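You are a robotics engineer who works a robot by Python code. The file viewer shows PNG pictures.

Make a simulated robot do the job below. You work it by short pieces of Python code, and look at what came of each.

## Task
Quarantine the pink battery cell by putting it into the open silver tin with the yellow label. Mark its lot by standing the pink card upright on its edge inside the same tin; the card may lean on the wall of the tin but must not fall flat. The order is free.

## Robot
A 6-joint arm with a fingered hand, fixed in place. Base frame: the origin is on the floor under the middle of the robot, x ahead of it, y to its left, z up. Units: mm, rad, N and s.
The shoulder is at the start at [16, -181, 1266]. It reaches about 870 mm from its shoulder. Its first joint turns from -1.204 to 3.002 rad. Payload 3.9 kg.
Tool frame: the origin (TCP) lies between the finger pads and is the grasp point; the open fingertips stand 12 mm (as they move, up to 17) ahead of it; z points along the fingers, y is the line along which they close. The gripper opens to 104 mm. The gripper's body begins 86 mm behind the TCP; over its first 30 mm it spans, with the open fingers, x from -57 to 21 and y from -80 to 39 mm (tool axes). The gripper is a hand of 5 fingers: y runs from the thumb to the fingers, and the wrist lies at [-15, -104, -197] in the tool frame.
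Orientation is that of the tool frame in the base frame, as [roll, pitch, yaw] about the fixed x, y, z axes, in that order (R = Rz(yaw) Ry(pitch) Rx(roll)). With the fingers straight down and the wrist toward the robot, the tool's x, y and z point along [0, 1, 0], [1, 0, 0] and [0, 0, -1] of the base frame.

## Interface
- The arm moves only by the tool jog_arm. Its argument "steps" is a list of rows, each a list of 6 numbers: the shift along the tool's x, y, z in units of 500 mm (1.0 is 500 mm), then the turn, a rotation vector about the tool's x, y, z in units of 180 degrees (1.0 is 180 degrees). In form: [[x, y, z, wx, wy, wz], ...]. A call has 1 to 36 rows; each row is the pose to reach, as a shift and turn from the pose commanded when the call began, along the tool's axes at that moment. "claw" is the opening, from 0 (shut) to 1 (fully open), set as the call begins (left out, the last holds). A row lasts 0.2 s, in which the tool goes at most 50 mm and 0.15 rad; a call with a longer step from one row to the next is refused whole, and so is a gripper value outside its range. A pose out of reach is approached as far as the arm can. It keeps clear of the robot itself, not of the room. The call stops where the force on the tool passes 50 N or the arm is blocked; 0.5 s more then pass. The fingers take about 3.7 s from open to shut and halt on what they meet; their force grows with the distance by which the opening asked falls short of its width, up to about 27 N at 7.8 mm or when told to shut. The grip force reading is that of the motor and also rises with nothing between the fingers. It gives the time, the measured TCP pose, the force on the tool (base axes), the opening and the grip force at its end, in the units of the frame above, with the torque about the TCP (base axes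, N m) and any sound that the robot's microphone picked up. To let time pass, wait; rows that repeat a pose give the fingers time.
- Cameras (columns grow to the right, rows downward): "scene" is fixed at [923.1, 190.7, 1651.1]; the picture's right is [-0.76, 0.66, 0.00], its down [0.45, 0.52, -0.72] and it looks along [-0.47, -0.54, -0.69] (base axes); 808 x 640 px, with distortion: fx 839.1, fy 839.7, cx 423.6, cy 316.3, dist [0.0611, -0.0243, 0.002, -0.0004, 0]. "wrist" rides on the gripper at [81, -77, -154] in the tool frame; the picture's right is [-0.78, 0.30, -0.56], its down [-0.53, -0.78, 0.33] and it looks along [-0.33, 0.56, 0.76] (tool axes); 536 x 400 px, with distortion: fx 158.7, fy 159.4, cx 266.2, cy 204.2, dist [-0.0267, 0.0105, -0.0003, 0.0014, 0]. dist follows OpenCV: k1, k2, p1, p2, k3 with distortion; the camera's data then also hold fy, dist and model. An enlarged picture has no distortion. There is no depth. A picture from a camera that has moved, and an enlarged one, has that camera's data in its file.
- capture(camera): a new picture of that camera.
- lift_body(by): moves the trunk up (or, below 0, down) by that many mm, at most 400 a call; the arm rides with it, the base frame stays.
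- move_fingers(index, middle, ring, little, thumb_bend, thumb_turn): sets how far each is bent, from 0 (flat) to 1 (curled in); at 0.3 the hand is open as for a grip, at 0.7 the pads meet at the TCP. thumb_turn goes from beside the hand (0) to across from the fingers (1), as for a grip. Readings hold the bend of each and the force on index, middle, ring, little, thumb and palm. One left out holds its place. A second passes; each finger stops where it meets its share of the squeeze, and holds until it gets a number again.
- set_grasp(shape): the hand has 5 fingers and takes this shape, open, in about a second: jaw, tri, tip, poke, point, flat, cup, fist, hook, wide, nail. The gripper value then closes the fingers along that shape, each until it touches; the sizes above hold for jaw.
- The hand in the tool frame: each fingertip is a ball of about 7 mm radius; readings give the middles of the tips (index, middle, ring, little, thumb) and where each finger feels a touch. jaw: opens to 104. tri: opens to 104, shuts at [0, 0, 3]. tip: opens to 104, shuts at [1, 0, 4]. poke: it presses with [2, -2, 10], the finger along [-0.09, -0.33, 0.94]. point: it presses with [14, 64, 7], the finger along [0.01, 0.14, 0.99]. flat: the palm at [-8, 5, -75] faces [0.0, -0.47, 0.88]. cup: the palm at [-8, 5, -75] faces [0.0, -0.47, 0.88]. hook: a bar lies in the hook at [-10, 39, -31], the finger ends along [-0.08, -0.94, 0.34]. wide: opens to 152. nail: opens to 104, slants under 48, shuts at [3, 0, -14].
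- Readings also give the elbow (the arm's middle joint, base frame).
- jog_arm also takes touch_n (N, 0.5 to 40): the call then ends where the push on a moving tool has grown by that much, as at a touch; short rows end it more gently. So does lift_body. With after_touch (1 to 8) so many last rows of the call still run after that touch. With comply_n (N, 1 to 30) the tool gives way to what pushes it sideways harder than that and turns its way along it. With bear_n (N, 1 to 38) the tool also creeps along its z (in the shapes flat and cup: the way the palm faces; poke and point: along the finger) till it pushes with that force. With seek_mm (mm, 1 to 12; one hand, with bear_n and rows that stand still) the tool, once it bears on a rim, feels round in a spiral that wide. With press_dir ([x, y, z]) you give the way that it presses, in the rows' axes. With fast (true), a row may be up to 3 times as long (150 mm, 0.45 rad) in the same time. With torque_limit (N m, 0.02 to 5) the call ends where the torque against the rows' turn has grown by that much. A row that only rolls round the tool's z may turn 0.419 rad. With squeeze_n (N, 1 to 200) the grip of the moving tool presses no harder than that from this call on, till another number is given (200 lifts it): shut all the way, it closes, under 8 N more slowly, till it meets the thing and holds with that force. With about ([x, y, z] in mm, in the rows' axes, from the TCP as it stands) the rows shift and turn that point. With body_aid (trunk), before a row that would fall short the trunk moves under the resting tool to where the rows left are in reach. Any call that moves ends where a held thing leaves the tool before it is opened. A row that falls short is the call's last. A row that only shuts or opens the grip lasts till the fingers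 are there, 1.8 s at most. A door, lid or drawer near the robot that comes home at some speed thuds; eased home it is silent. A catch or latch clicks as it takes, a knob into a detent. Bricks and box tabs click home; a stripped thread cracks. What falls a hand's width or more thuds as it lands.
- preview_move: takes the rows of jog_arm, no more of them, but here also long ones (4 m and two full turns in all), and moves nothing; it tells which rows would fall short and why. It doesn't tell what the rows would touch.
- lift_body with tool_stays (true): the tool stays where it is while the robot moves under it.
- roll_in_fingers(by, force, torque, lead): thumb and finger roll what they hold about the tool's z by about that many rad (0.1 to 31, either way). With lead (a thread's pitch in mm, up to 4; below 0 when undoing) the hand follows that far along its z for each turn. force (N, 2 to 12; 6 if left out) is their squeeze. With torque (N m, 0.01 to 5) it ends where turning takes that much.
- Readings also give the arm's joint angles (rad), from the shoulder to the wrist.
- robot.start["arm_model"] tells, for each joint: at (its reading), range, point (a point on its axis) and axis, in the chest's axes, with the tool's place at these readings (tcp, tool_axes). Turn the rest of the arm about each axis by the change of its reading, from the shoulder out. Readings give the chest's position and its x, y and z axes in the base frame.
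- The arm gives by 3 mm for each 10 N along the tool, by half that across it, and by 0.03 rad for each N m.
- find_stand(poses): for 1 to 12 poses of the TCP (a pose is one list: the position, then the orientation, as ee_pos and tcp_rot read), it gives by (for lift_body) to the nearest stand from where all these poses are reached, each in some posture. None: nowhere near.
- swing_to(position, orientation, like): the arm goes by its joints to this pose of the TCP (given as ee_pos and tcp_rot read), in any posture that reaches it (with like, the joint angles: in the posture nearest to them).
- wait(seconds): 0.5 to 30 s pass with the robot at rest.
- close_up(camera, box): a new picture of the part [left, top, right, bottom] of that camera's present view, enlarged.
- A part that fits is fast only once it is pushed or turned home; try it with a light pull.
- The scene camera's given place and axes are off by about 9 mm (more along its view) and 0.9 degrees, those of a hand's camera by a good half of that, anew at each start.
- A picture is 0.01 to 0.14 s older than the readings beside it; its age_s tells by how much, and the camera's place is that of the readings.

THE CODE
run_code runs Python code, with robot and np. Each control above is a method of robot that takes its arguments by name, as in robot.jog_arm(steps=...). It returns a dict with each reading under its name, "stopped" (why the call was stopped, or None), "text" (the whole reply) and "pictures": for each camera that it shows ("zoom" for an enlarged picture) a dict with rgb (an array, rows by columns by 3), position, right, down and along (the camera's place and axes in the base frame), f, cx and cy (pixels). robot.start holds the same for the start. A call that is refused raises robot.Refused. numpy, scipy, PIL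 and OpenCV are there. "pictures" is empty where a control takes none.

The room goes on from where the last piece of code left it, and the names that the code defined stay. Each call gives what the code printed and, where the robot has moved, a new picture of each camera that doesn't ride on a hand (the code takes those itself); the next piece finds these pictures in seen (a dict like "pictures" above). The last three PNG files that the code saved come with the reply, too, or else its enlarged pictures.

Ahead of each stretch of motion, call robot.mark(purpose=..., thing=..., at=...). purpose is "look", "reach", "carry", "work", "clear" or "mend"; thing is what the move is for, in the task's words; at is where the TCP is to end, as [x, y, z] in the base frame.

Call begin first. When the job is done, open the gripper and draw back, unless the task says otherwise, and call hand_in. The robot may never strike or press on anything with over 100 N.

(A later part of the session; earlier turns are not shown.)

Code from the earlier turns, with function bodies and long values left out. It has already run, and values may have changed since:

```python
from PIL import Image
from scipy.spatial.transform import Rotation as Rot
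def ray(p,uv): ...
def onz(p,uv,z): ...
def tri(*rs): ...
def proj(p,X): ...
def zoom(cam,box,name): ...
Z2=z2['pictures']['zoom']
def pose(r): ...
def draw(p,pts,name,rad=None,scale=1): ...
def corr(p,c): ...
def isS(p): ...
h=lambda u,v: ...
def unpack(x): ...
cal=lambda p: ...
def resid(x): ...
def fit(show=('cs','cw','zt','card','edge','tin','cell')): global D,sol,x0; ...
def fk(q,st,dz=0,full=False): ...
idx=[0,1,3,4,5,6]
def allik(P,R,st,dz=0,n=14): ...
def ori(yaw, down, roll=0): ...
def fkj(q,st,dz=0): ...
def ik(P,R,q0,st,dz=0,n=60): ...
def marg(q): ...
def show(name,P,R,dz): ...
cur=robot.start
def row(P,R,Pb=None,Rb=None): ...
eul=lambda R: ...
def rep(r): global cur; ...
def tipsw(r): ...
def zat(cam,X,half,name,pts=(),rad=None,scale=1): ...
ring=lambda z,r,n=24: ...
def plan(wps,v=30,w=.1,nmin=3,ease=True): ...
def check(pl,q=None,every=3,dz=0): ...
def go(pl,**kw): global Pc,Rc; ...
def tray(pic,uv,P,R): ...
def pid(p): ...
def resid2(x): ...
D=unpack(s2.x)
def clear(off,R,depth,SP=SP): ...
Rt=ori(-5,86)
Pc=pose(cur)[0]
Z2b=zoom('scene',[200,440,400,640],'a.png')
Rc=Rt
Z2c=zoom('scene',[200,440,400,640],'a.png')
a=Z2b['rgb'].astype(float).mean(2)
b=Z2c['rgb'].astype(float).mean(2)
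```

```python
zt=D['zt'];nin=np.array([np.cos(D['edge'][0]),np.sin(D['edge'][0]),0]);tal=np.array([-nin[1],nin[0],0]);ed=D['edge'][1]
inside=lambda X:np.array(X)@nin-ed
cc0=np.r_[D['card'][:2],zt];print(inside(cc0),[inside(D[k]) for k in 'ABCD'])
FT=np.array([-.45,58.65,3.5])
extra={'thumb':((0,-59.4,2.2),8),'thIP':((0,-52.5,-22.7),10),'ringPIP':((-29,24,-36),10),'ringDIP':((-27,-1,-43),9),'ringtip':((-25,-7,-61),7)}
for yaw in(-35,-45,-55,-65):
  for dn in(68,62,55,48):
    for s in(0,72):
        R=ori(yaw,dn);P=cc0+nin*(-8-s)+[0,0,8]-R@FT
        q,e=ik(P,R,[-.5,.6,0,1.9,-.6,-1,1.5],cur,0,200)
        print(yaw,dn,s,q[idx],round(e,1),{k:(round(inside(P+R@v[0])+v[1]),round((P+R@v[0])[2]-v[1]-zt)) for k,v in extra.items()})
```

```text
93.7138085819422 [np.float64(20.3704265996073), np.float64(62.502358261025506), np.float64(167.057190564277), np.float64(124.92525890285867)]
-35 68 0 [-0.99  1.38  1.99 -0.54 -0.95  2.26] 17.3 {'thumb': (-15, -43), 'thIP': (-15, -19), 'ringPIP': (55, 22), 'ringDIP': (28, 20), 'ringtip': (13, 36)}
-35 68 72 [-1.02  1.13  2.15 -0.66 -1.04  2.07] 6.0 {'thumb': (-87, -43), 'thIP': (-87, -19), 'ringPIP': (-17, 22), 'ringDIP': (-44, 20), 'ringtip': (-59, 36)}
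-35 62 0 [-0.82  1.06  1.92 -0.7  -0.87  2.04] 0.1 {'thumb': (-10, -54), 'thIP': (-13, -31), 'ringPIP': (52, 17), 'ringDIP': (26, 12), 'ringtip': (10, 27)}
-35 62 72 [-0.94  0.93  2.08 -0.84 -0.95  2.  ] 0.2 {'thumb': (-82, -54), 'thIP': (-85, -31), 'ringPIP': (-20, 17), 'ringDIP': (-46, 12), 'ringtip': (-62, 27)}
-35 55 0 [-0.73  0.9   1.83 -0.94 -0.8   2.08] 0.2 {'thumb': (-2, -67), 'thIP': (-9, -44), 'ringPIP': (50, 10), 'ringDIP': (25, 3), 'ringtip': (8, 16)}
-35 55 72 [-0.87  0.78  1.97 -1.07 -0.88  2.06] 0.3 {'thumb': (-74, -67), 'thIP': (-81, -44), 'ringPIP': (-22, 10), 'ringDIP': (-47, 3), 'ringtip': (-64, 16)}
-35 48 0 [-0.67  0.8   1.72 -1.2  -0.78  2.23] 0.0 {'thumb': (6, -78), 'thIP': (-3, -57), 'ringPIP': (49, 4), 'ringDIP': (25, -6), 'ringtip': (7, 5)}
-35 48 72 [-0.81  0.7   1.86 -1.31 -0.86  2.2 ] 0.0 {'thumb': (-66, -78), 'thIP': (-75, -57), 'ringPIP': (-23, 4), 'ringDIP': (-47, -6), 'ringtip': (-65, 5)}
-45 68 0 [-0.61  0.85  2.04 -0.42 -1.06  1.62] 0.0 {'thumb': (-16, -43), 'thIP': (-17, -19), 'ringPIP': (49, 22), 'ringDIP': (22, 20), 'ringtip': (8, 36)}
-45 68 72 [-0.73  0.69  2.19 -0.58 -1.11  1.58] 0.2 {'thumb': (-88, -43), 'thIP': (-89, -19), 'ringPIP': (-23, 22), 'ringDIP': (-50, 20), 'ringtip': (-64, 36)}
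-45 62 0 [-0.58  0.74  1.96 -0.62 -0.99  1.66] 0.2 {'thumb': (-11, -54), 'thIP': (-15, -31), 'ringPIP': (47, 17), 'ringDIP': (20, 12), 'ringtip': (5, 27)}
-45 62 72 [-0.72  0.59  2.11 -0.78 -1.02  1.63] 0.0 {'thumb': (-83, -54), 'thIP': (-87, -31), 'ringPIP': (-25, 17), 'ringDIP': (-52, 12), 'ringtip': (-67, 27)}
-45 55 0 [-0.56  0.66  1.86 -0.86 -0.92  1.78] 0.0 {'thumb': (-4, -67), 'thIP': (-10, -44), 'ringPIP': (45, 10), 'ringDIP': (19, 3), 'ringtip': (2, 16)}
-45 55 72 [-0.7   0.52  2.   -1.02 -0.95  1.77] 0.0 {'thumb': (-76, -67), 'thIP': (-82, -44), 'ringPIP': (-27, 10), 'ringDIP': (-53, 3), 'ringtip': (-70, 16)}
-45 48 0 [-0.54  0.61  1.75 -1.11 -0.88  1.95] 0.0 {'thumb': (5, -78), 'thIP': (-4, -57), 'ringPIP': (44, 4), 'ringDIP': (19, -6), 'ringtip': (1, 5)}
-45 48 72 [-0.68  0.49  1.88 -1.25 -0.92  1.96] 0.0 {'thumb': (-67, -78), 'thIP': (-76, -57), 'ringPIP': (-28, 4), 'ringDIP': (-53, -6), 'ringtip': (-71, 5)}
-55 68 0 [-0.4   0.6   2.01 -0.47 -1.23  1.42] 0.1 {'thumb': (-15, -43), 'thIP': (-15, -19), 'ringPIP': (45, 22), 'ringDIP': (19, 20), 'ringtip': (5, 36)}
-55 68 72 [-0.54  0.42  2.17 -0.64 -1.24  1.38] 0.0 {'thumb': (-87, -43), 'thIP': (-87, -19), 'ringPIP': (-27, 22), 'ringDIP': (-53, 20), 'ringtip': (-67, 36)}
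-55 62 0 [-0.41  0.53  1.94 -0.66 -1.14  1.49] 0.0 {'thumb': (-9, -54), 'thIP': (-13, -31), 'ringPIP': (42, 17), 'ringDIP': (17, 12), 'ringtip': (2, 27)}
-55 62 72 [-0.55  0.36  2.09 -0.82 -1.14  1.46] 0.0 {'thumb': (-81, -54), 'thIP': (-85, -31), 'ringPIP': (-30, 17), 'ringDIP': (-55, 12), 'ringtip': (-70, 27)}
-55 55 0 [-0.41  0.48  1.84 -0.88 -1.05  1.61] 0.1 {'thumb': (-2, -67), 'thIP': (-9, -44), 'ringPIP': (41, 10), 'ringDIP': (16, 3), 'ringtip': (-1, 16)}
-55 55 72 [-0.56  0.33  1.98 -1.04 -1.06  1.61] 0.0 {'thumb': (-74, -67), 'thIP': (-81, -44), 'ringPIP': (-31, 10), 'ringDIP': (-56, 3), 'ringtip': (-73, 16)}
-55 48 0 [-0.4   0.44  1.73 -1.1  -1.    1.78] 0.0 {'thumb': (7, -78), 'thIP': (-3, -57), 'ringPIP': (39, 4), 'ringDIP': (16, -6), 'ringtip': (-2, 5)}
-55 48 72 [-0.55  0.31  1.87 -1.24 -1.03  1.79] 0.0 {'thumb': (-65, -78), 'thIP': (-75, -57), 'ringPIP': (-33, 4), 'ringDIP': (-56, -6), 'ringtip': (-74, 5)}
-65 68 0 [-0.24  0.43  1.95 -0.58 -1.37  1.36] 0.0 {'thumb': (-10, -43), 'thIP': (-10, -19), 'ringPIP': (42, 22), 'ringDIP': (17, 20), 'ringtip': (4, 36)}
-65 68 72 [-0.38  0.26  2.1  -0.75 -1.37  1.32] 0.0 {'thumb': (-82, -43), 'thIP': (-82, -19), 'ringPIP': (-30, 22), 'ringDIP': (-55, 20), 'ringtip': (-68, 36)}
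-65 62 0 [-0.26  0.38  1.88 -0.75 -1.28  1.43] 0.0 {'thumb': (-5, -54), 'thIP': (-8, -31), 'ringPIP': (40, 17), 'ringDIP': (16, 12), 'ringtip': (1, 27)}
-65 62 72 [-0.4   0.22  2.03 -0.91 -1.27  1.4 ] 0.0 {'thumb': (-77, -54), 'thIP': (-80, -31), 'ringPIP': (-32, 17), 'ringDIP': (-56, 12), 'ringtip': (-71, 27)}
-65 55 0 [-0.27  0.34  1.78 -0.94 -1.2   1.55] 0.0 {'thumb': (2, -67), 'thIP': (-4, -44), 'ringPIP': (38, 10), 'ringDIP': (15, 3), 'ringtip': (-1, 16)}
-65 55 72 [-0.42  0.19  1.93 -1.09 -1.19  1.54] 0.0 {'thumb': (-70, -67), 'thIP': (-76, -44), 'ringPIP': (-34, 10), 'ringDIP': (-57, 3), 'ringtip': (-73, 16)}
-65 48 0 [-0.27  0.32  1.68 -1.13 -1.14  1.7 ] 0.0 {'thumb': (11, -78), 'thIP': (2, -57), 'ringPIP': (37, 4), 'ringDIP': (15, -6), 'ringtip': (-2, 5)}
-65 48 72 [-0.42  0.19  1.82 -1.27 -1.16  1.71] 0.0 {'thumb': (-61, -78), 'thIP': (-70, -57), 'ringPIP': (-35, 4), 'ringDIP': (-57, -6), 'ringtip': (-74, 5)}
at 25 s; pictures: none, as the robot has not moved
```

```python
r=go(plan([(Pc+[-3,0,10],Rt),([748,-214,1036],Rt)],v=16))
Rs=ori(-42,68);ct=cc0-nin*6
Ps=ct+[0,0,7.5]-Rs@FT
robot.mark(purpose='reach',thing='pink card',at=[float(a) for a in Ps])
pl=plan([([660,-265,1052],ori(-12,84)),([440,-420,1005],ori(-37,71)),(Ps+[3,2,75],Rs),(Ps+[0,0,14],Rs)],v=30);check(pl)
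print([(round(inside(P+R@[0,-59,2])),round((P+R@[0,-59,2])[2]-zt)) for P,R in pl])
pv=robot.preview_move(steps=[row(*a) for a in pl])['text'];print(pv)
if pv.startswith('every'):
    r=go(pl,claw=1)
    tips=tipsw(cur)
    Z10=zat('scene',cc0,90,'a.png',tips[[0,1,4]],7)
    W11=zat('wrist',cc0-nin*40,80,'b.png',[D[k] for k in 'ABCD']+[ct],None,2)
Z2d=zoom('scene',[200,440,400,640],'c.png')
```

```text
{'stopped': None, 'clock': 26.8, 'ee_pos': [746.6, -214.7, 1036.9], 'tcp_rot': [3.074, -0.001, 1.484], 'wrist_force': [-0.1, 0.6, -0.1], 'torque': [0.01, -0.03, 0.01], 'opening': 15.9, 'finger_force': 0.0, 'finger forces': [0.0, 0.0, 0.0, 0.1, 0.1, 0.0], 'fingertips': [[8.4, 15.7, 3.9], [-8.6, 15.2, 2.3], [-25.6, -6.7, -56.0], [-36.2, -8.2, -61.8], [-0.3, -17.2, 2.4]], 'joint angles': [1.166, -0.045, 0.0, 0.747, -0.11, -1.183, 0.126], 'chest position': [-21.1, -2.2, 1266.3]}
0 [ 739.09 -218.9  1038.49] [ 1.12 -0.04  0.84 -0.1  -1.22  0.12] dq 0.10 e 0.0
3 [ 670.03 -258.77 1051.7 ] [ 0.89  0.02  1.35 -0.11 -1.47  0.15] dq 0.15 e 0.0
6 [ 597.25 -307.35 1047.14] [ 0.66  0.11  1.72 -0.13 -1.57  0.24] dq 0.11 e 0.0
9 [ 526.07 -359.37 1031.92] [ 0.41  0.29  1.99 -0.11 -1.58  0.42] dq 0.09 e 0.0
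12 [ 456.44 -409.08 1010.55] [ 0.07  0.58  2.18 -0.06 -1.49  0.8 ] dq 0.15 e 0.0
14 [ 405.82 -441.49  992.95] [-0.42  1.16  2.28 -0.01 -1.3   1.5 ] dq 0.50 e 5.1
15 [ 377.72 -458.64  980.57] [-0.43  0.98  2.29 -0.09 -1.29  1.39] dq 0.18 e 45.3
16 [ 355.18 -472.24  965.52] [-0.48  0.91  2.28 -0.18 -1.25  1.39] dq 0.09 e 57.1
17 [ 344.43 -478.77  947.74] [-0.5   0.84  2.23 -0.27 -1.23  1.39] dq 0.08 e 50.9
18 [ 342.34 -480.16  922.66] [-0.64  0.97  2.17 -0.34 -1.1   1.64] dq 0.25 e 38.0
19 [ 341.49 -480.73  898.41] [-0.85  1.27  2.1  -0.37 -1.1   2.03] dq 0.39 e 14.3
20 [ 341.38 -480.8   886.4 ] [-0.78  1.12  2.07 -0.4  -1.06  1.89] dq 0.14 e 0.0
[(82, 149), (75, 153), (66, 158), (58, 160), (51, 159), (44, 156), (38, 152), (32, 146), (27, 140), (22, 132), (18, 124), (13, 116), (8, 107), (2, 98), (-5, 87), (-12, 74), (-18, 59), (-21, 40), (-22, 15), (-22, -9), (-22, -21)]
would fall short: row 15, 16, 17, 18, 19, 20, 21 (row 15: the arm can't take that pose from this posture; short by 5.0 mm and 0.0 rad; another posture of the arm reaches the last pose; with body_aid the robot looks for a place from which the rows are in reach)
fingertips at the last pose, as now bent (base frame): [[359.0, -485.0, 888.0], [347.0, -497.0, 889.0], [304.0, -481.0, 935.0], [294.0, -487.0, 940.0], [330.0, -471.0, 877.0]]
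at 27 s; pictures: scene, c.png
```

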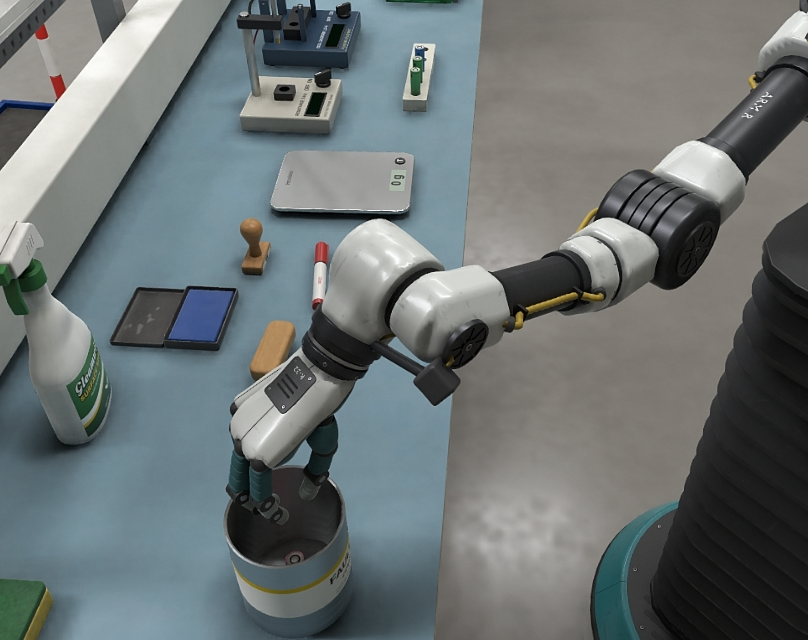

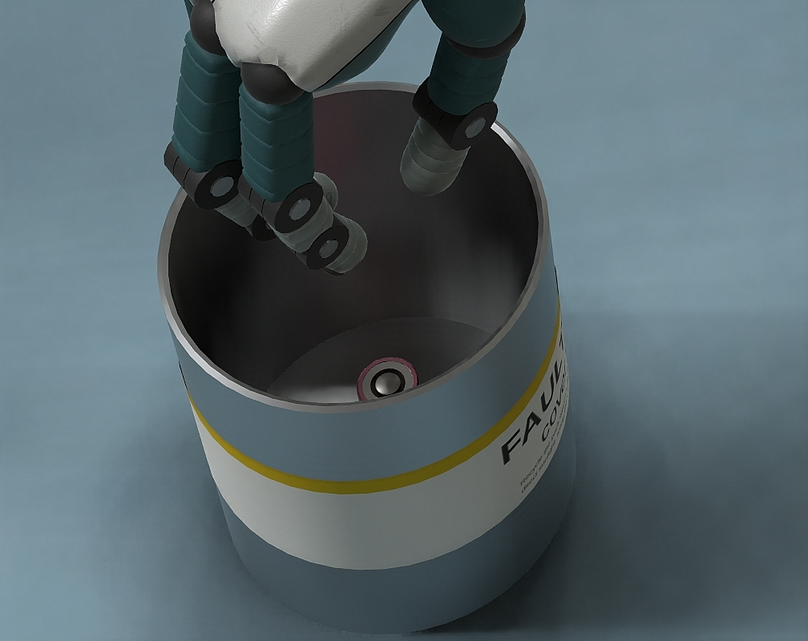

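```python
Wtin=zat('wrist',[750,-222,970],90,'c.png',[],None,2)
Rs=ori(-53,67)
Ps=ct+[0,0,7.5]-Rs@FT
robot.mark(purpose='reach',thing='pink card',at=[float(a) for a in Ps])
pl=plan([([660,-265,1048],ori(-17,84)),([450,-410,985],ori(-47,71)),(Ps+[5,3,62],ori(-57,67)),(Ps+[0,0,12],Rs)],v=30);check(pl)
print([(round(inside(P+R@[0,-59,2])),round((P+R@[0,-59,2])[2]-zt)) for P,R in pl])
pv=robot.preview_move(steps=[row(*a) for a in pl])['text'];print(pv)
if pv.startswith('every'):
    r=go(pl,claw=1)
    tips=tipsw(cur)
    Z10=zat('scene',cc0,90,'a.png',tips[[0,1,4]],7)
    W11=zat('wrist',cc0-nin*40,110,'b.png',[D[k] for k in 'ABCD']+[ct],None,2)
```

```text
0 [ 739.38 -218.76 1038.06] [ 1.12 -0.04  0.84 -0.11 -1.22  0.13] dq 0.09 e 0.0
3 [ 672.75 -257.15 1047.7 ] [ 0.89 -0.    1.31 -0.18 -1.46  0.22] dq 0.14 e 0.0
6 [ 603.24 -302.44 1041.42] [ 0.68  0.06  1.65 -0.26 -1.55  0.31] dq 0.10 e 0.0
9 [ 535.76 -350.22 1020.32] [ 0.45  0.16  1.9  -0.31 -1.56  0.46] dq 0.08 e 0.0
12 [ 469.47 -396.93  993.  ] [ 0.19  0.31  2.06 -0.35 -1.52  0.72] dq 0.10 e 0.0
15 [ 395.12 -445.37  965.06] [-0.16  0.6   2.18 -0.31 -1.48  1.13] dq 0.17 e 0.0
18 [ 351.7  -472.62  917.66] [-0.42  0.72  2.13 -0.39 -1.36  1.45] dq 0.08 e 0.0
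20 [ 349.51 -473.92  883.44] [-0.45  0.67  2.04 -0.46 -1.22  1.46] dq 0.05 e 0.0
[(82, 148), (74, 152), (65, 155), (57, 156), (49, 155), (42, 152), (36, 146), (31, 139), (26, 130), (21, 121), (16, 111), (12, 100), (7, 89), (3, 79), (-3, 69), (-9, 59), (-15, 46), (-18, 30), (-19, 9), (-20, -14), (-20, -25)]
every row is in reach
fingertips at the last pose, as now bent (base frame): [[366.0, -481.0, 885.0], [352.0, -491.0, 886.0], [312.0, -466.0, 932.0], [301.0, -470.0, 937.0], [340.0, -462.0, 873.0]]
{'stopped': None, 'clock': 32.2, 'ee_pos': [350.2, -473.2, 884.0], 'tcp_rot': [2.745, 0.002, 0.646], 'wrist_force': [0.3, 0.6, 0.5], 'torque': [0.02, -0.01, 0.0], 'opening': 95.6, 'finger_force': 0.0, 'finger forces': [0.0, 0.0, 0.1, 0.0, 0.1, 0.0], 'fingertips': [[9.8, 58.4, 3.1], [-7.9, 58.4, 3.8], [-25.6, -6.7, -56.0], [-36.2, -8.2, -61.8], [-0.2, -59.2, 1.1]], 'joint angles': [-0.426, 0.646, 0.0, 2.051, -0.457, -1.229, 1.426], 'chest position': [-25.8, -3.4, 1264.5]}
at 33 s; pictures: scene, c.png, a.png, b.png
```

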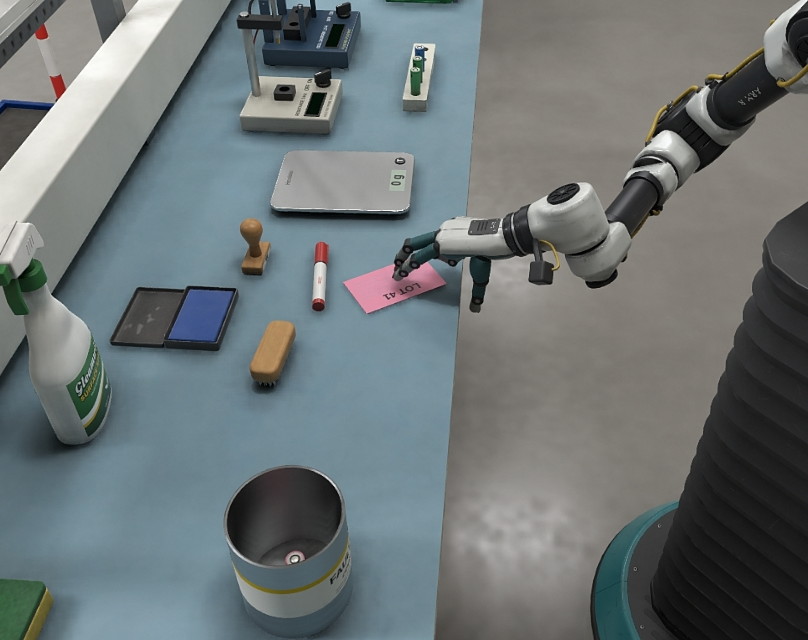

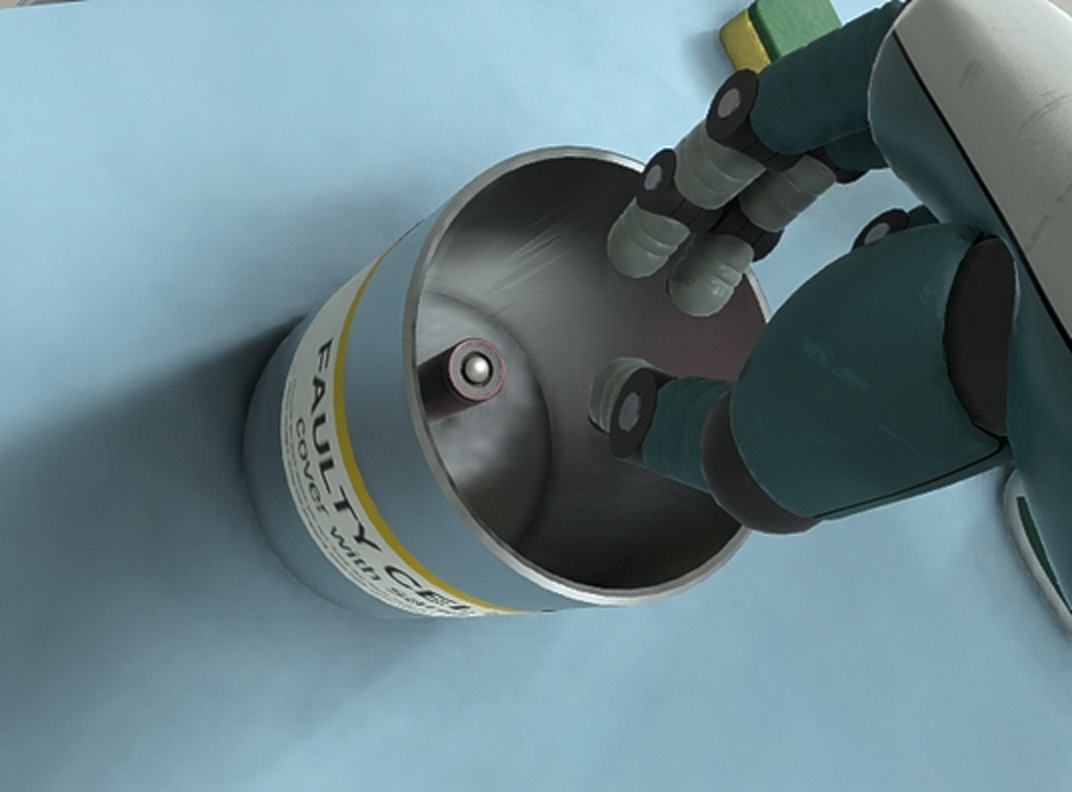

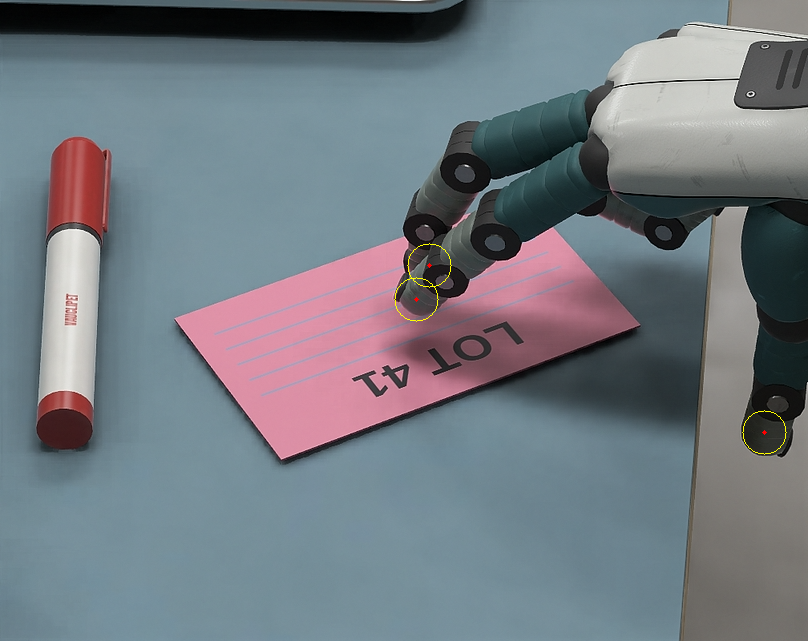

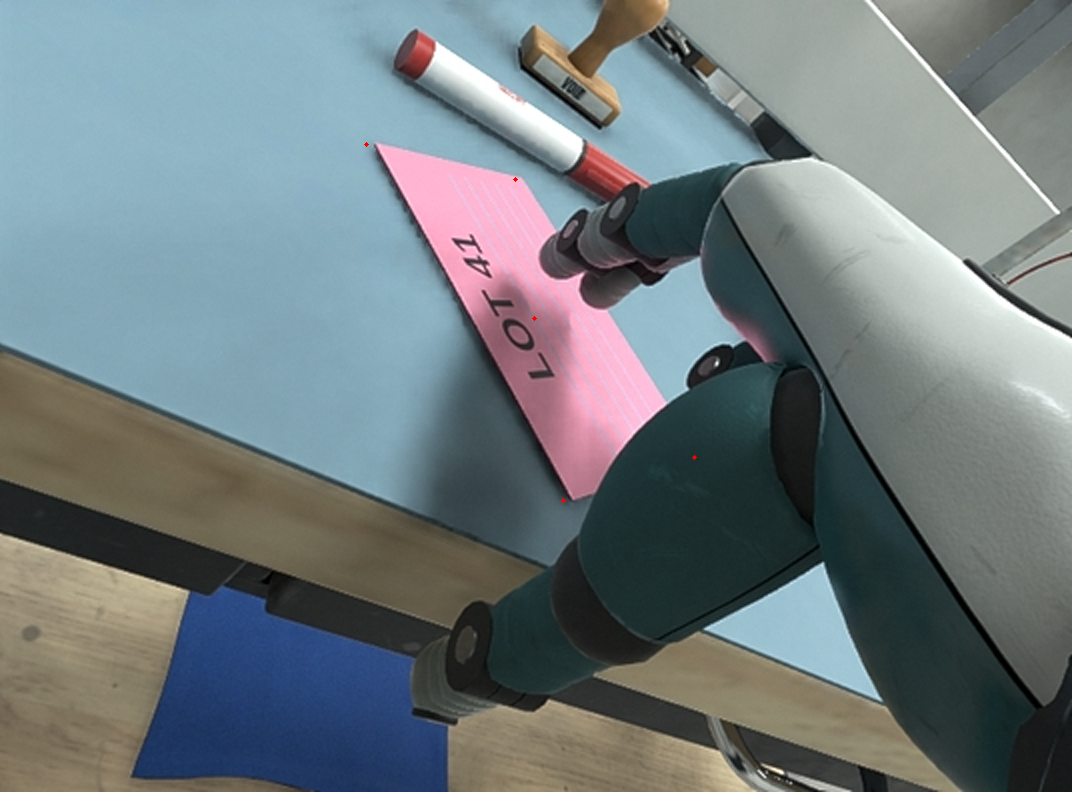

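```python
r=go([(Pc+[0,0,-dz],Rc) for dz in(4,8,10,12,13.5,15,16.5,18,19.5)],touch_n=3)
print(r['text']);print(tipsw(r))
```

```text
{'stopped': "stopped in row 9: the force on the tool changed by as much as was asked; the commanded pose now lies on the row's line, as far along as the tool got", 'clock': 37.5, 'ee_pos': [349.9, -475.1, 866.5], 'tcp_rot': [2.734, 0.001, 0.649], 'wrist_force': [-0.8, 0.4, 0.8], 'torque': [-0.07, -0.04, 0.02], 'opening': 95.3, 'finger_force': 0.0, 'finger forces': [0.2, 1.0, 0.0, 0.1, 0.0, 0.0], 'fingertips': [[9.9, 58.9, 2.8], [-8.4, 58.8, 2.4], [-25.6, -6.7, -56.0], [-36.2, -8.2, -61.8], [-0.2, -59.2, 1.1]], 'joint angles': [-0.419, 0.599, 0.0, 1.998, -0.508, -1.175, 1.429], 'chest position': [-25.9, -3.3, 1264.5]}
clock: 37.5
ee_pos: [349.9, -475.1, 866.5]
tcp_rot: [2.734, 0.001, 0.649]
wrist_force: [-0.8, 0.4, 0.8]
torque: [-0.07, -0.04, 0.02]
opening: 95.3
finger_force: 0.0
shape: tri
bend: [0.31, 0.3, 0.95, 0.96, 0.34, 0.97]
finger forces: [0.2, 1.0, 0.0, 0.1, 0.0, 0.0]
fingertips: [[9.9, 58.9, 2.8], [-8.4, 58.8, 2.4], [-25.6, -6.7, -56.0], [-36.2, -8.2, -61.8], [-0.2, -59.2, 1.1]]
touch: [-, [-8.9, 57.0
clock: 37.5
ee_pos: [349.9, -475.1, 866.5]
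tcp_rot: [2.734, 0.001, 0.649]
wrist_force: [-0.8, 0.4, 0.8]
torque: [-0.07, -0.04, 0.02]
opening: 95.3
finger_force: 0.0
shape: tri
bend: [0.31, 0.3, 0.95, 0.96, 0.34, 0.97]
finger forces: [0.2, 1.0, 0.0, 0.1, 0.0, 0.0]
fingertips: [[9.9, 58.9, 2.8], [-8.4, 58.8, 2.4], [-25.6, -6.7, -56.0], [-36.2, -8.2, -61.8], [-0.2, -59.2, 1.1]]
touch: [-, [-8.9, 57.0, 9.0], -, -, -]
joint angles: [-0.419, 0.599, 0.0, 1.998, -0.508, -1.175, 1.429]
elbow: [-74.1, -368.1, 1004.1]
joints allow a turn about the tool's z of: [1.396, -0.524]
trunk travel left (down, up): [-369.0, 88.0]
chest position: [-25.9, -3.3, 1264.5]
chest axes: [[0.9998, 0.0001, -0.0212], [0.0, 1.0, 0.0032], [0.0212, -0.0032, 0.9998]]
stopped in row 9: the force on the tool changed by as much as was asked; the commanded pose now lies on the row's line, as far along as the tool got
[[ 391.16 -513.07  887.27]
 [ 376.43 -523.93  887.61]
 [ 312.41 -467.96  915.28]
 [ 301.75 -471.43  920.02]
 [ 317.14 -432.28  842.02]]
at 38 s; pictures: scene
```

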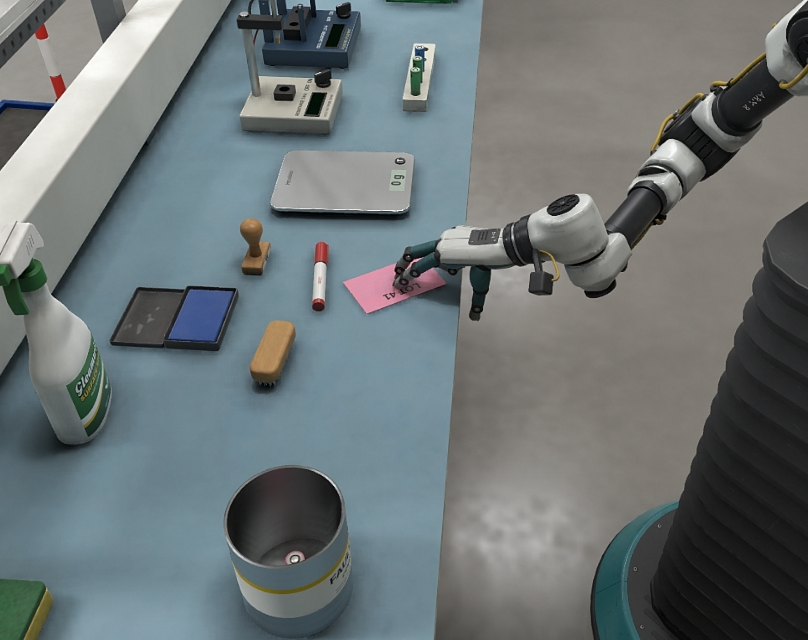

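```python
FT=np.array([.75,58.85,2.6]);f0=Pc+Rc@FT;print(inside(f0))
L=inside(f0)-16
sp=np.r_[0,.3,.7,np.ones(11),.7,.3];ss=np.cumsum(sp)/sp.sum()
pl=[]
for s in ss:
    R=Rot.from_euler('z',-18*s,degrees=True).as_matrix()@Rc
    pl.append((f0-nin*L*s+[0,0,-1]-R@FT,R))
check(pl)
robot.mark(purpose='work',thing='pink card',at=[float(a) for a in pl[-1][0]])
r=go(pl,bear_n=3,press_dir=[float(a) for a in Rc.T@[0,0,-1]])
tips=tipsw(cur);print(tips,[inside(t) for t in tips],r.get('touch'))
Z11=zat('scene',cc0-nin*70,90,'a.png',tips[[0,1,4]],7)
W12=zat('wrist',cc0-nin*80,90,'b.png',[],None,2)
```

```text
88.71813761424016
0 [ 349.9 -475.1  865.5] [-0.42  0.61  1.98 -0.5  -1.16  1.44] dq 0.02 e 0.1
3 [ 344.14 -465.59  865.5 ] [-0.39  0.53  1.99 -0.55 -1.21  1.41] dq 0.04 e 0.2
6 [ 335.64 -451.51  865.5 ] [-0.36  0.43  2.01 -0.62 -1.28  1.37] dq 0.03 e 0.1
9 [ 327.29 -437.69  865.5 ] [-0.33  0.33  2.01 -0.7  -1.33  1.35] dq 0.03 e 0.1
12 [ 319.07 -424.12  865.5 ] [-0.31  0.24  2.01 -0.79 -1.38  1.34] dq 0.03 e 0.1
15 [ 313.65 -415.23  865.5 ] [-0.29  0.19  2.01 -0.84 -1.41  1.34] dq 0.01 e 0.0
{'stopped': None, 'clock': 41.4, 'ee_pos': [312.9, -414.5, 870.3], 'tcp_rot': [2.731, 0.0, 0.333], 'wrist_force': [0.1, -0.2, 2.9], 'torque': [-0.14, -0.06, 0.0], 'opening': 94.7, 'finger_force': 0.1, 'finger forces': [3.4, 0.0, 0.0, 0.0, 0.0, 0.1], 'fingertips': [[7.3, 51.4, 4.5], [-9.5, 59.4, 3.5], [-25.6, -6.7, -56.0], [-36.2, -8.2, -61.8], [-0.3, -60.3, 1.6]], 'joint angles': [-0.29, 0.171, 0.0, 2.032, -0.853, -1.421, 1.318], 'chest position': [-25.4, -2.8, 1265.2]}
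clock: 41.4
ee_pos: [312.9, -414.5, 870.3]
tcp_rot: [2.731, 0.0, 0.333]
wrist_force: [0.1, -0.2, 2.9]
torque: [-0.14, -0.06, 0.0]
opening: 94.7
finger_force: 0.1
shape: tri
bend: [0.36, 0.3, 0.95, 0.96, 0.34, 0.97]
finger forces: [3.4, 0.0, 0.0, 0.0, 0.0, 0.1]
fingertips: [[7.3, 51.4, 4.5], [-9.5, 59.4, 3.5], [-25.6, -6.7, -56.0], [-36.2, -8.2, -61.8], [-0.3, -60.3, 1.6]]
touch: [[7.6, 49.4, 9.1],
[[ 335.79 -458.35  886.69]
 [ 322.18 -470.4   890.8 ]
 [ 279.39 -395.94  918.97]
 [ 268.17 -395.92  923.69]
 [ 294.75 -362.95  844.76]] [np.float64(12.227668114522885), np.float64(11.158917860617407), np.float64(-71.79355365704987), np.float64(-79.73016765444521), np.float64(-84.32631473515164)] [[7.6, 49.4, 9.1], None, None, None, None]
at 42 s; pictures: scene, a.png, b.png
```

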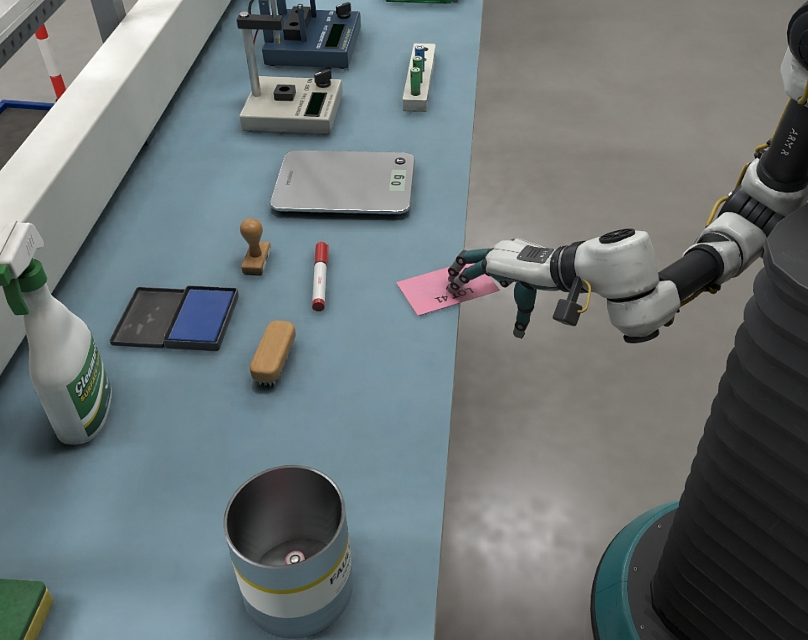

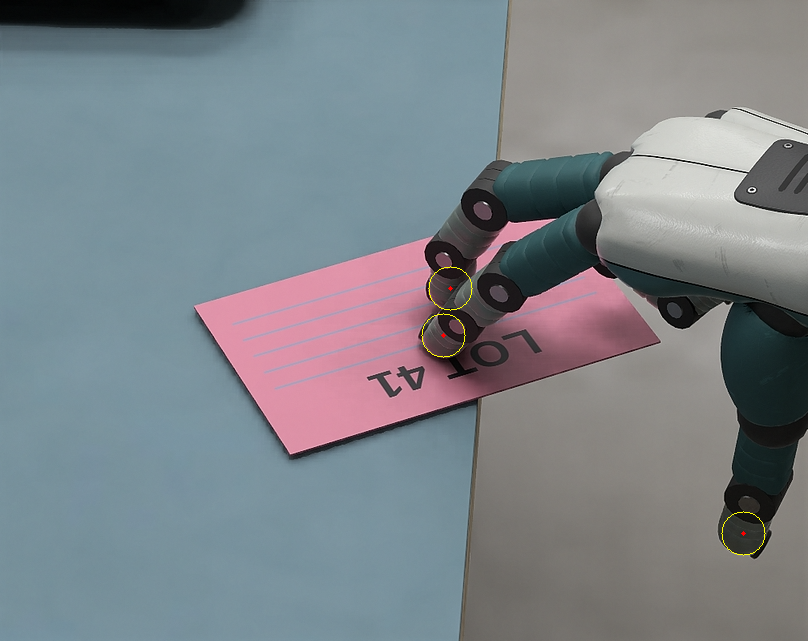

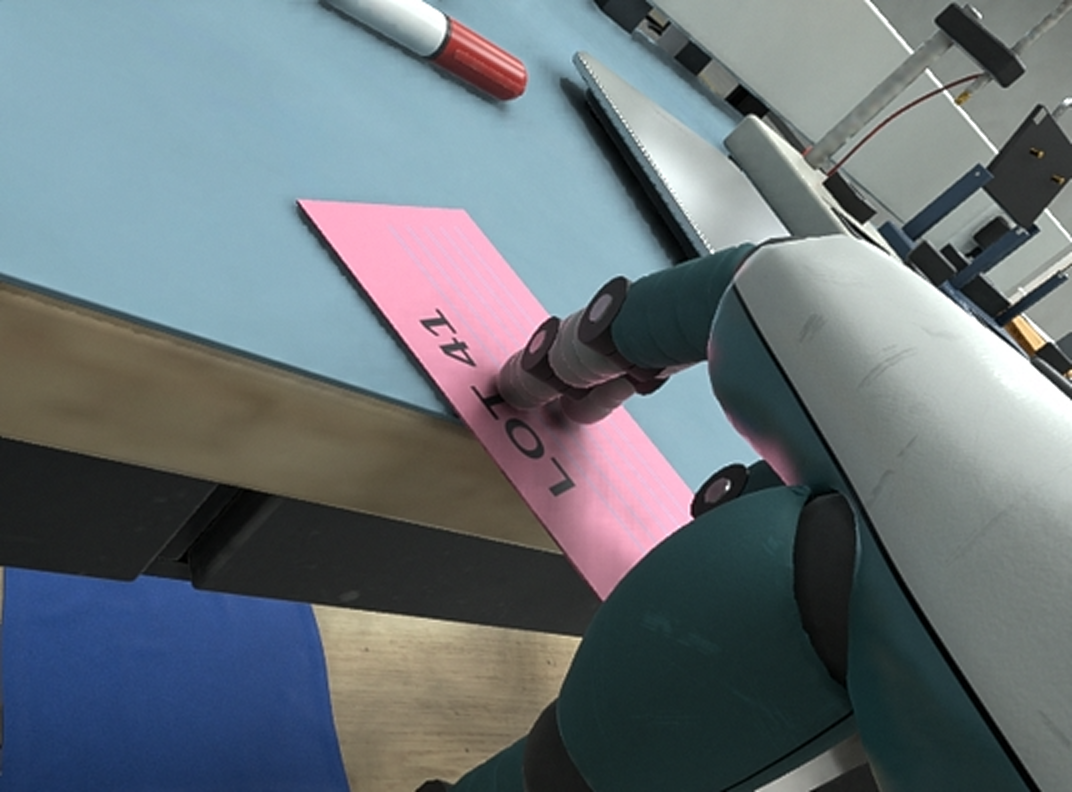

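```python
print(tri(ray(cal(Z11),(290,455)),ray(cal(W12),h(297,200))),tri(ray(cal(Z11),(194,305.5)),ray(cal(W12),h(464,210))))
print(tri(ray(cal(Z10),(281,459)),ray(cal(W11),h(375,144))),tri(ray(cal(Z10),(640,325)),ray(cal(W11),h(574,499))))
for pic,uvs,z in[(Z11,[(660,341),(194,305.5),(290,455)],zt+.8)]:
    A_,C_,D_=[onz(cal(pic),u,z) for u in uvs];cc1=(A_+C_)/2;u_=(D_-A_)/np.linalg.norm(D_-A_);v_=np.array([-u_[1],u_[0],0])
    print(A_,C_,D_,cc1,np.degrees(np.arctan2(u_[1],u_[0])),inside(cc1),inside(cc1-u_*63),inside(A_),inside(A_+C_-D_))
for z in(881.3,884.4):
    D2,C2=onz(cal(W12),h(297,200),z),onz(cal(W12),h(464,210),z);print(z,D2,C2,np.linalg.norm(D2-C2),[inside(onz(cal(W12),h(*u),z-1.5)) for u in[(0,272),(440,409)]])
    D2,A2=onz(cal(W11),h(375,144),z),onz(cal(W11),h(574,499),z);print(z,D2,A2,np.linalg.norm(D2-A2))
Pk=cc1-u_*48;Pk[2]=881
for yaw in(-45,-40,-35,-30,-25,-15):
    for dn in(0,8): show(f'{yaw} {dn}',Pk,ori(yaw,dn),0)
```

```text
(array([ 404.3 , -451.11,  883.03]), [0.5, 0.5]) (array([ 382.86, -523.83,  883.13]), [0.3, 0.3])
(array([ 455.01, -499.11,  884.86]), [1.2, 1.2]) (array([ 331.4 , -473.82,  885.68]), [1.3, 1.3])
[ 284.23 -414.01  884.43] [ 384.11 -522.33  884.43] [ 405.68 -449.46  884.43] [ 334.17 -468.17  884.43] -16.26999780468432 18.04281260919879 -37.14009279081688 -55.57293202454957 -19.15952992321718
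881.3 [ 405.24 -455.34  881.3 ] [ 383.4  -529.39  881.3 ] 77.2084912475527 [np.float64(2.163808859591768), np.float64(2.6803835963261236)]
881.3 [ 459.4  -507.19  881.3 ] [ 330.74 -482.12  881.3 ] 131.07924760226823
884.4 [ 403.51 -449.32  884.4 ] [ 382.32 -521.15  884.4 ] 74.88611637490419 [np.float64(-1.5550126906979358), np.float64(-1.0537532376712306)]
884.4 [ 456.11 -502.12  884.4 ] [ 330.82 -477.71  884.4 ] 127.64451090358757
-45 0 0 [-0.43  0.44  1.23 -2.13 -1.5   2.72] [-0.46  0.27  1.6   0.89  1.33 -0.72]
-45 8 0 [-0.51  0.45  1.38 -2.03 -1.36  2.63] [-0.55  0.31  1.77  1.06  1.2  -0.85]
-40 0 0 [-0.45  0.47  1.22 -2.16 -1.48  2.8 ] [-0.48  0.3   1.58  0.86  1.32 -0.63]
-40 8 0 [-0.54  0.5   1.37 -2.06 -1.35  2.72] [-0.57  0.34  1.76  1.02  1.18 -0.76]
-35 0 0 [-0.47  0.51  1.21 -2.19 -1.47  2.89] [-0.5   0.33  1.56  0.82  1.31 -0.54]
-35 8 0 [-0.56  0.54  1.36 -2.09 -1.33  2.8 ] [-0.6   0.38  1.74  0.98  1.17 -0.66]
-30 0 0 [-0.48  0.54  1.19 -2.23 -1.47  2.97] [-0.51  0.36  1.54  0.78  1.3  -0.44]
-30 8 0 [-0.58  0.59  1.35 -2.13 -1.33  2.89] [-0.62  0.41  1.72  0.94  1.16 -0.56]
-25 0 0 [-0.52  0.39  1.5   0.74  1.31 -0.34]
-25 8 0 [-0.6   0.63  1.32 -2.17 -1.33  2.98] [-0.63  0.45  1.68  0.89  1.16 -0.46]
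-15 0 0 [-0.52  0.45  1.42  0.64  1.34 -0.14]
-15 8 0 [-0.64  0.51  1.6   0.77  1.17 -0.24]
at 42 s; pictures: none, as the robot has not moved
```

```python
zc=881.5;cc1[2]=zc
def handpts(op):
    t=(102-op)/93.
    L=lambda a,b:np.array(a)*(1-t)+np.array(b)*t
    ch={'idx':[(9,27,-79),L((9,45,-40),(10,23.6,-37)),L((9,53.6,-16),(9,19,-12)),L((9,58.6,3),(9,9,4.4))],
    'mid':[(-13,32,-80),L((-11,57,-40),(-11,36,-31)),L((-10,62,-13),(-10,24,-7)),L((-9,58.7,4),(-9,10.4,4.4))],
    'th':[(3,-40,-90),L((3,-48,-55),(3,-34,-53)),L((0,-52.5,-22.7),(0,-26,-19)),L((0,-59.4,2.2),(0,-16,2.6))],
    'ring':[(-32,27,-81),(-29,25,-36),(-27,-1,-40),(-25,-7,-56)],'lit':[(-49,18,-83),(-45,20,-47),(-40,-1,-47),(-36,-8,-62)]}
    return {k:np.array([np.array(c[i])*(1-s)+np.array(c[i+1])*s for i in range(3) for s in np.linspace(0,1,5)]) for k,c in ch.items()}
def dcard(X):
    d=X-cc1;return np.linalg.norm(np.stack([np.maximum(abs(d@u_)-63,0),np.maximum(abs(d@v_)-38,0),d[:,2]]),axis=0)
def dtab(X): return np.hypot(np.maximum(-(X@nin-ed),0),np.maximum(X[:,2]-zc,0))
Rk=ori(-38,2);Pk=cc1-u_*47.5-Rk@[0,-.5,3.5];print(Pk)
Ra=ori(-67,58);Pa=Pc+Rc@FT+[0,0,24]-nin*10-Ra@FT
Rb=ori(-47,20);Pb=Pk-Rk[:,2]*16+[0,0,3]
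pl=plan([(Pa,Ra),(Pb,Rb),(Pk,Rk)],v=15,w=.09);check(pl)
for i,(P,R) in enumerate(pl):
    o=[]
    for op in(102,max(36,95-35*.2*(i+1))):
        H=handpts(op);o.append({k:(round(dcard(P+X@R.T).min()),round(dtab(P+X@R.T).min())) for k,X in H.items()})
    print(i,P,o[0],o[1]['idx'],o[1]['mid'],o[1]['th'])
print(robot.preview_move(steps=[row(*a) for a in pl])['text'])
```

```text
[ 285.83 -452.72  882.12]
0 [ 311.2  -413.84  873.94] [-0.31  0.18  2.03 -0.88 -1.4   1.34] dq 0.03 e 0.2
3 [ 298.95 -413.23  886.41] [-0.45  0.18  2.02 -1.12 -1.2   1.51] dq 0.10 e 0.0
6 [ 285.48 -422.91  886.27] [-0.59  0.29  1.91 -1.4  -1.11  1.89] dq 0.13 e 0.0
9 [ 275.39 -436.29  885.96] [-0.65  0.41  1.75 -1.67 -1.15  2.25] dq 0.11 e 0.0
12 [ 274.34 -445.81  885.19] [-0.62  0.47  1.54 -1.92 -1.27  2.54] dq 0.10 e 0.0
15 [ 284.11 -452.02  882.51] [-0.51  0.49  1.3  -2.12 -1.42  2.78] dq 0.07 e 0.0
16 [ 285.83 -452.72  882.12] [-0.49  0.49  1.27 -2.15 -1.44  2.81] dq 0.03 e 0.2
0 [ 311.2  -413.84  873.94] {'idx': (15, 15), 'mid': (14, 14), 'th': (55, 85), 'ring': (30, 55), 'lit': (39, 72)} (11, 11) (11, 11) (52, 79)
1 [ 307.6  -412.74  881.87] {'idx': (25, 25), 'mid': (25, 25), 'th': (54, 87), 'ring': (38, 64), 'lit': (48, 81)} (20, 20) (19, 20) (48, 79)
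2 [ 303.25 -412.24  886.43] {'idx': (34, 34), 'mid': (33, 33), 'th': (53, 89), 'ring': (42, 72), 'lit': (53, 87)} (26, 26) (25, 27) (43, 79)
3 [ 298.95 -413.23  886.41] {'idx': (38, 38), 'mid': (37, 37), 'th': (52, 89), 'ring': (43, 75), 'lit': (55, 90)} (26, 28) (26, 30) (38, 77)
4 [ 294.42 -415.54  886.38] {'idx': (41, 41), 'mid': (40, 41), 'th': (50, 89), 'ring': (44, 77), 'lit': (57, 92)} (26, 31) (26, 33) (33, 74)
5 [ 289.87 -418.87  886.34] {'idx': (45, 45), 'mid': (43, 44), 'th': (48, 87), 'ring': (46, 79), 'lit': (59, 94)} (25, 33) (25, 36) (29, 71)
6 [ 285.48 -422.91  886.27] {'idx': (48, 48), 'mid': (46, 48), 'th': (47, 84), 'ring': (48, 81), 'lit': (61, 95)} (24, 35) (24, 37) (25, 68)
7 [ 281.47 -427.37  886.19] {'idx': (50, 51), 'mid': (49, 51), 'th': (47, 81), 'ring': (50, 81), 'lit': (63, 95)} (23, 37) (23, 39) (24, 63)
8 [ 278.04 -431.93  886.08] {'idx': (53, 54), 'mid': (52, 54), 'th': (48, 76), 'ring': (51, 82), 'lit': (64, 94)} (23, 38) (23, 39) (24, 60)
9 [ 275.39 -436.29  885.96] {'idx': (55, 57), 'mid': (54, 57), 'th': (50, 72), 'ring': (52, 81), 'lit': (65, 93)} (23, 39) (24, 40) (25, 57)
10 [ 273.72 -440.16  885.82] {'idx': (57, 60), 'mid': (56, 59), 'th': (51, 66), 'ring': (52, 81), 'lit': (65, 92)} (24, 39) (25, 40) (25, 54)
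11 [ 273.25 -443.23  885.65] {'idx': (58, 62), 'mid': (58, 61), 'th': (52, 60), 'ring': (52, 80), 'lit': (64, 90)} (25, 40) (26, 40) (25, 50)
12 [ 274.34 -445.81  885.19] {'idx': (59, 63), 'mid': (59, 63), 'th': (52, 53), 'ring': (49, 77), 'lit': (62, 86)} (25, 39) (26, 39) (25, 45)
13 [ 276.93 -448.22  884.37] {'idx': (58, 64), 'mid': (60, 63), 'th': (52, 46), 'ring': (46, 73), 'lit': (58, 81)} (25, 38) (26, 38) (26, 39)
14 [ 280.7  -450.45  883.34] {'idx': (55, 64), 'mid': (60, 63), 'th': (51, 37), 'ring': (41, 69), 'lit': (53, 76)} (25, 36) (26, 35) (27, 33)
15 [ 284.11 -452.02  882.51] {'idx': (52, 64), 'mid': (59, 63), 'th': (52, 30), 'ring': (37, 64), 'lit': (48, 71)} (24, 34) (25, 33) (28, 28)
16 [ 285.83 -452.72  882.12] {'idx': (51, 63), 'mid': (59, 62), 'th': (52, 27), 'ring': (35, 62), 'lit': (46, 69)} (24, 33) (25, 32) (28, 26)
every row is in reach
fingertips at the last pose, as now bent (base frame): [[296.0, -450.0, 932.0], [285.0, -463.0, 940.0], [226.0, -437.0, 876.0], [214.0, -442.0, 875.0], [285.0, -451.0, 821.0]]
at 44 s; pictures: scene
```

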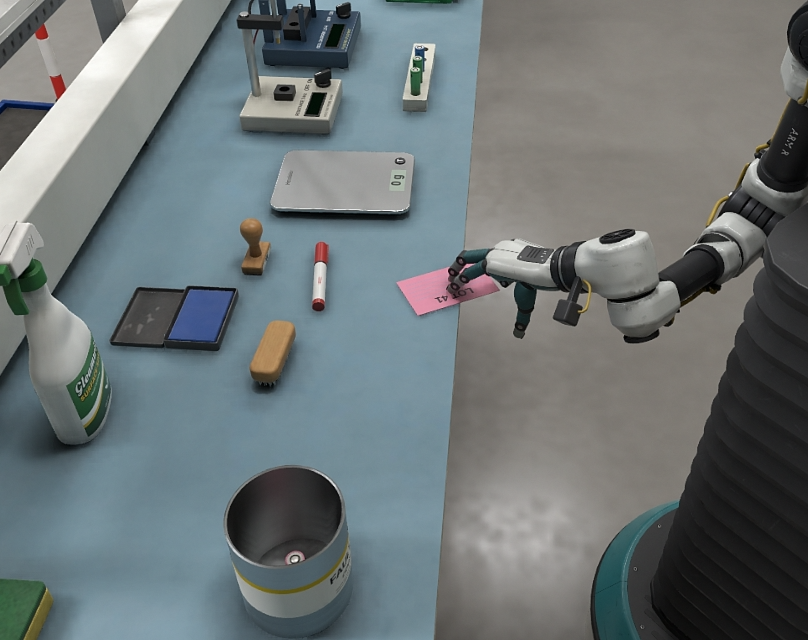

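```python
robot.mark(purpose='reach',thing='pink card',at=[float(a) for a in Pk])
r=go([(Pc+[0,0,5],Rc),(pl[1][0],pl[1][1]),pl[2]])
r=go(plan([(Pb,Rb),(Pk,Rk)],v=15,w=.09),claw=.3)
tips=tipsw(cur);print(tips)
Z12=zat('scene',cc1-u_*25,80,'a.png',tips[[0,1,4]],6)
cn=[cc1+u_*a*63+v_*b*37.7 for a in(-1,1) for b in(-1,1)]
W13=zat('wrist',Pc+u_*10,70,'b.png',cn+list(tips[[0,1,4]]),None,2)
```

```text
{'stopped': None, 'clock': 45.3, 'ee_pos': [301.3, -411.7, 886.0], 'tcp_rot': [2.587, -0.001, 0.404], 'wrist_force': [0.3, -0.1, -0.2], 'torque': [0.02, -0.01, -0.02], 'opening': 95.8, 'finger_force': 0.0, 'finger forces': [0.0, 0.1, 0.0, 0.0, 0.0, 0.0], 'fingertips': [[8.9, 57.5, 3.2], [-9.5, 59.4, 3.5], [-25.6, -6.7, -56.0], [-36.2, -8.2, -61.8], [-0.3, -60.3, 1.6]], 'joint angles': [-0.387, 0.147, 0.0, 2.047, -1.031, -1.285, 1.384], 'chest position': [-25.3, -2.7, 1264.4]}
{'stopped': None, 'clock': 48.7, 'ee_pos': [285.7, -452.2, 880.6], 'tcp_rot': [1.614, -0.003, 0.907], 'wrist_force': [0.1, 0.3, -0.6], 'torque': [0.02, -0.01, 0.02], 'opening': 31.7, 'finger_force': 0.0, 'finger forces': [0.0, 0.1, 0.0, 0.0, 0.0, 0.0], 'fingertips': [[9.6, 22.1, 3.2], [-9.0, 22.9, 4.6], [-25.3, -8.1, -54.5], [-36.2, -8.2, -61.8], [0.5, -24.9, 2.7]], 'joint angles': [-0.496, 0.487, 0.0, 1.285, -2.15, -1.435, 2.8], 'chest position': [-25.4, -3.0, 1265.9]}
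[[ 294.84 -447.25  902.57]
 [ 284.51 -462.78  903.25]
 [ 226.96 -438.35  874.79]
 [ 214.5  -442.44  874.97]
 [ 287.33 -452.75  855.61]]
at 49 s; pictures: scene, a.png, b.png
```

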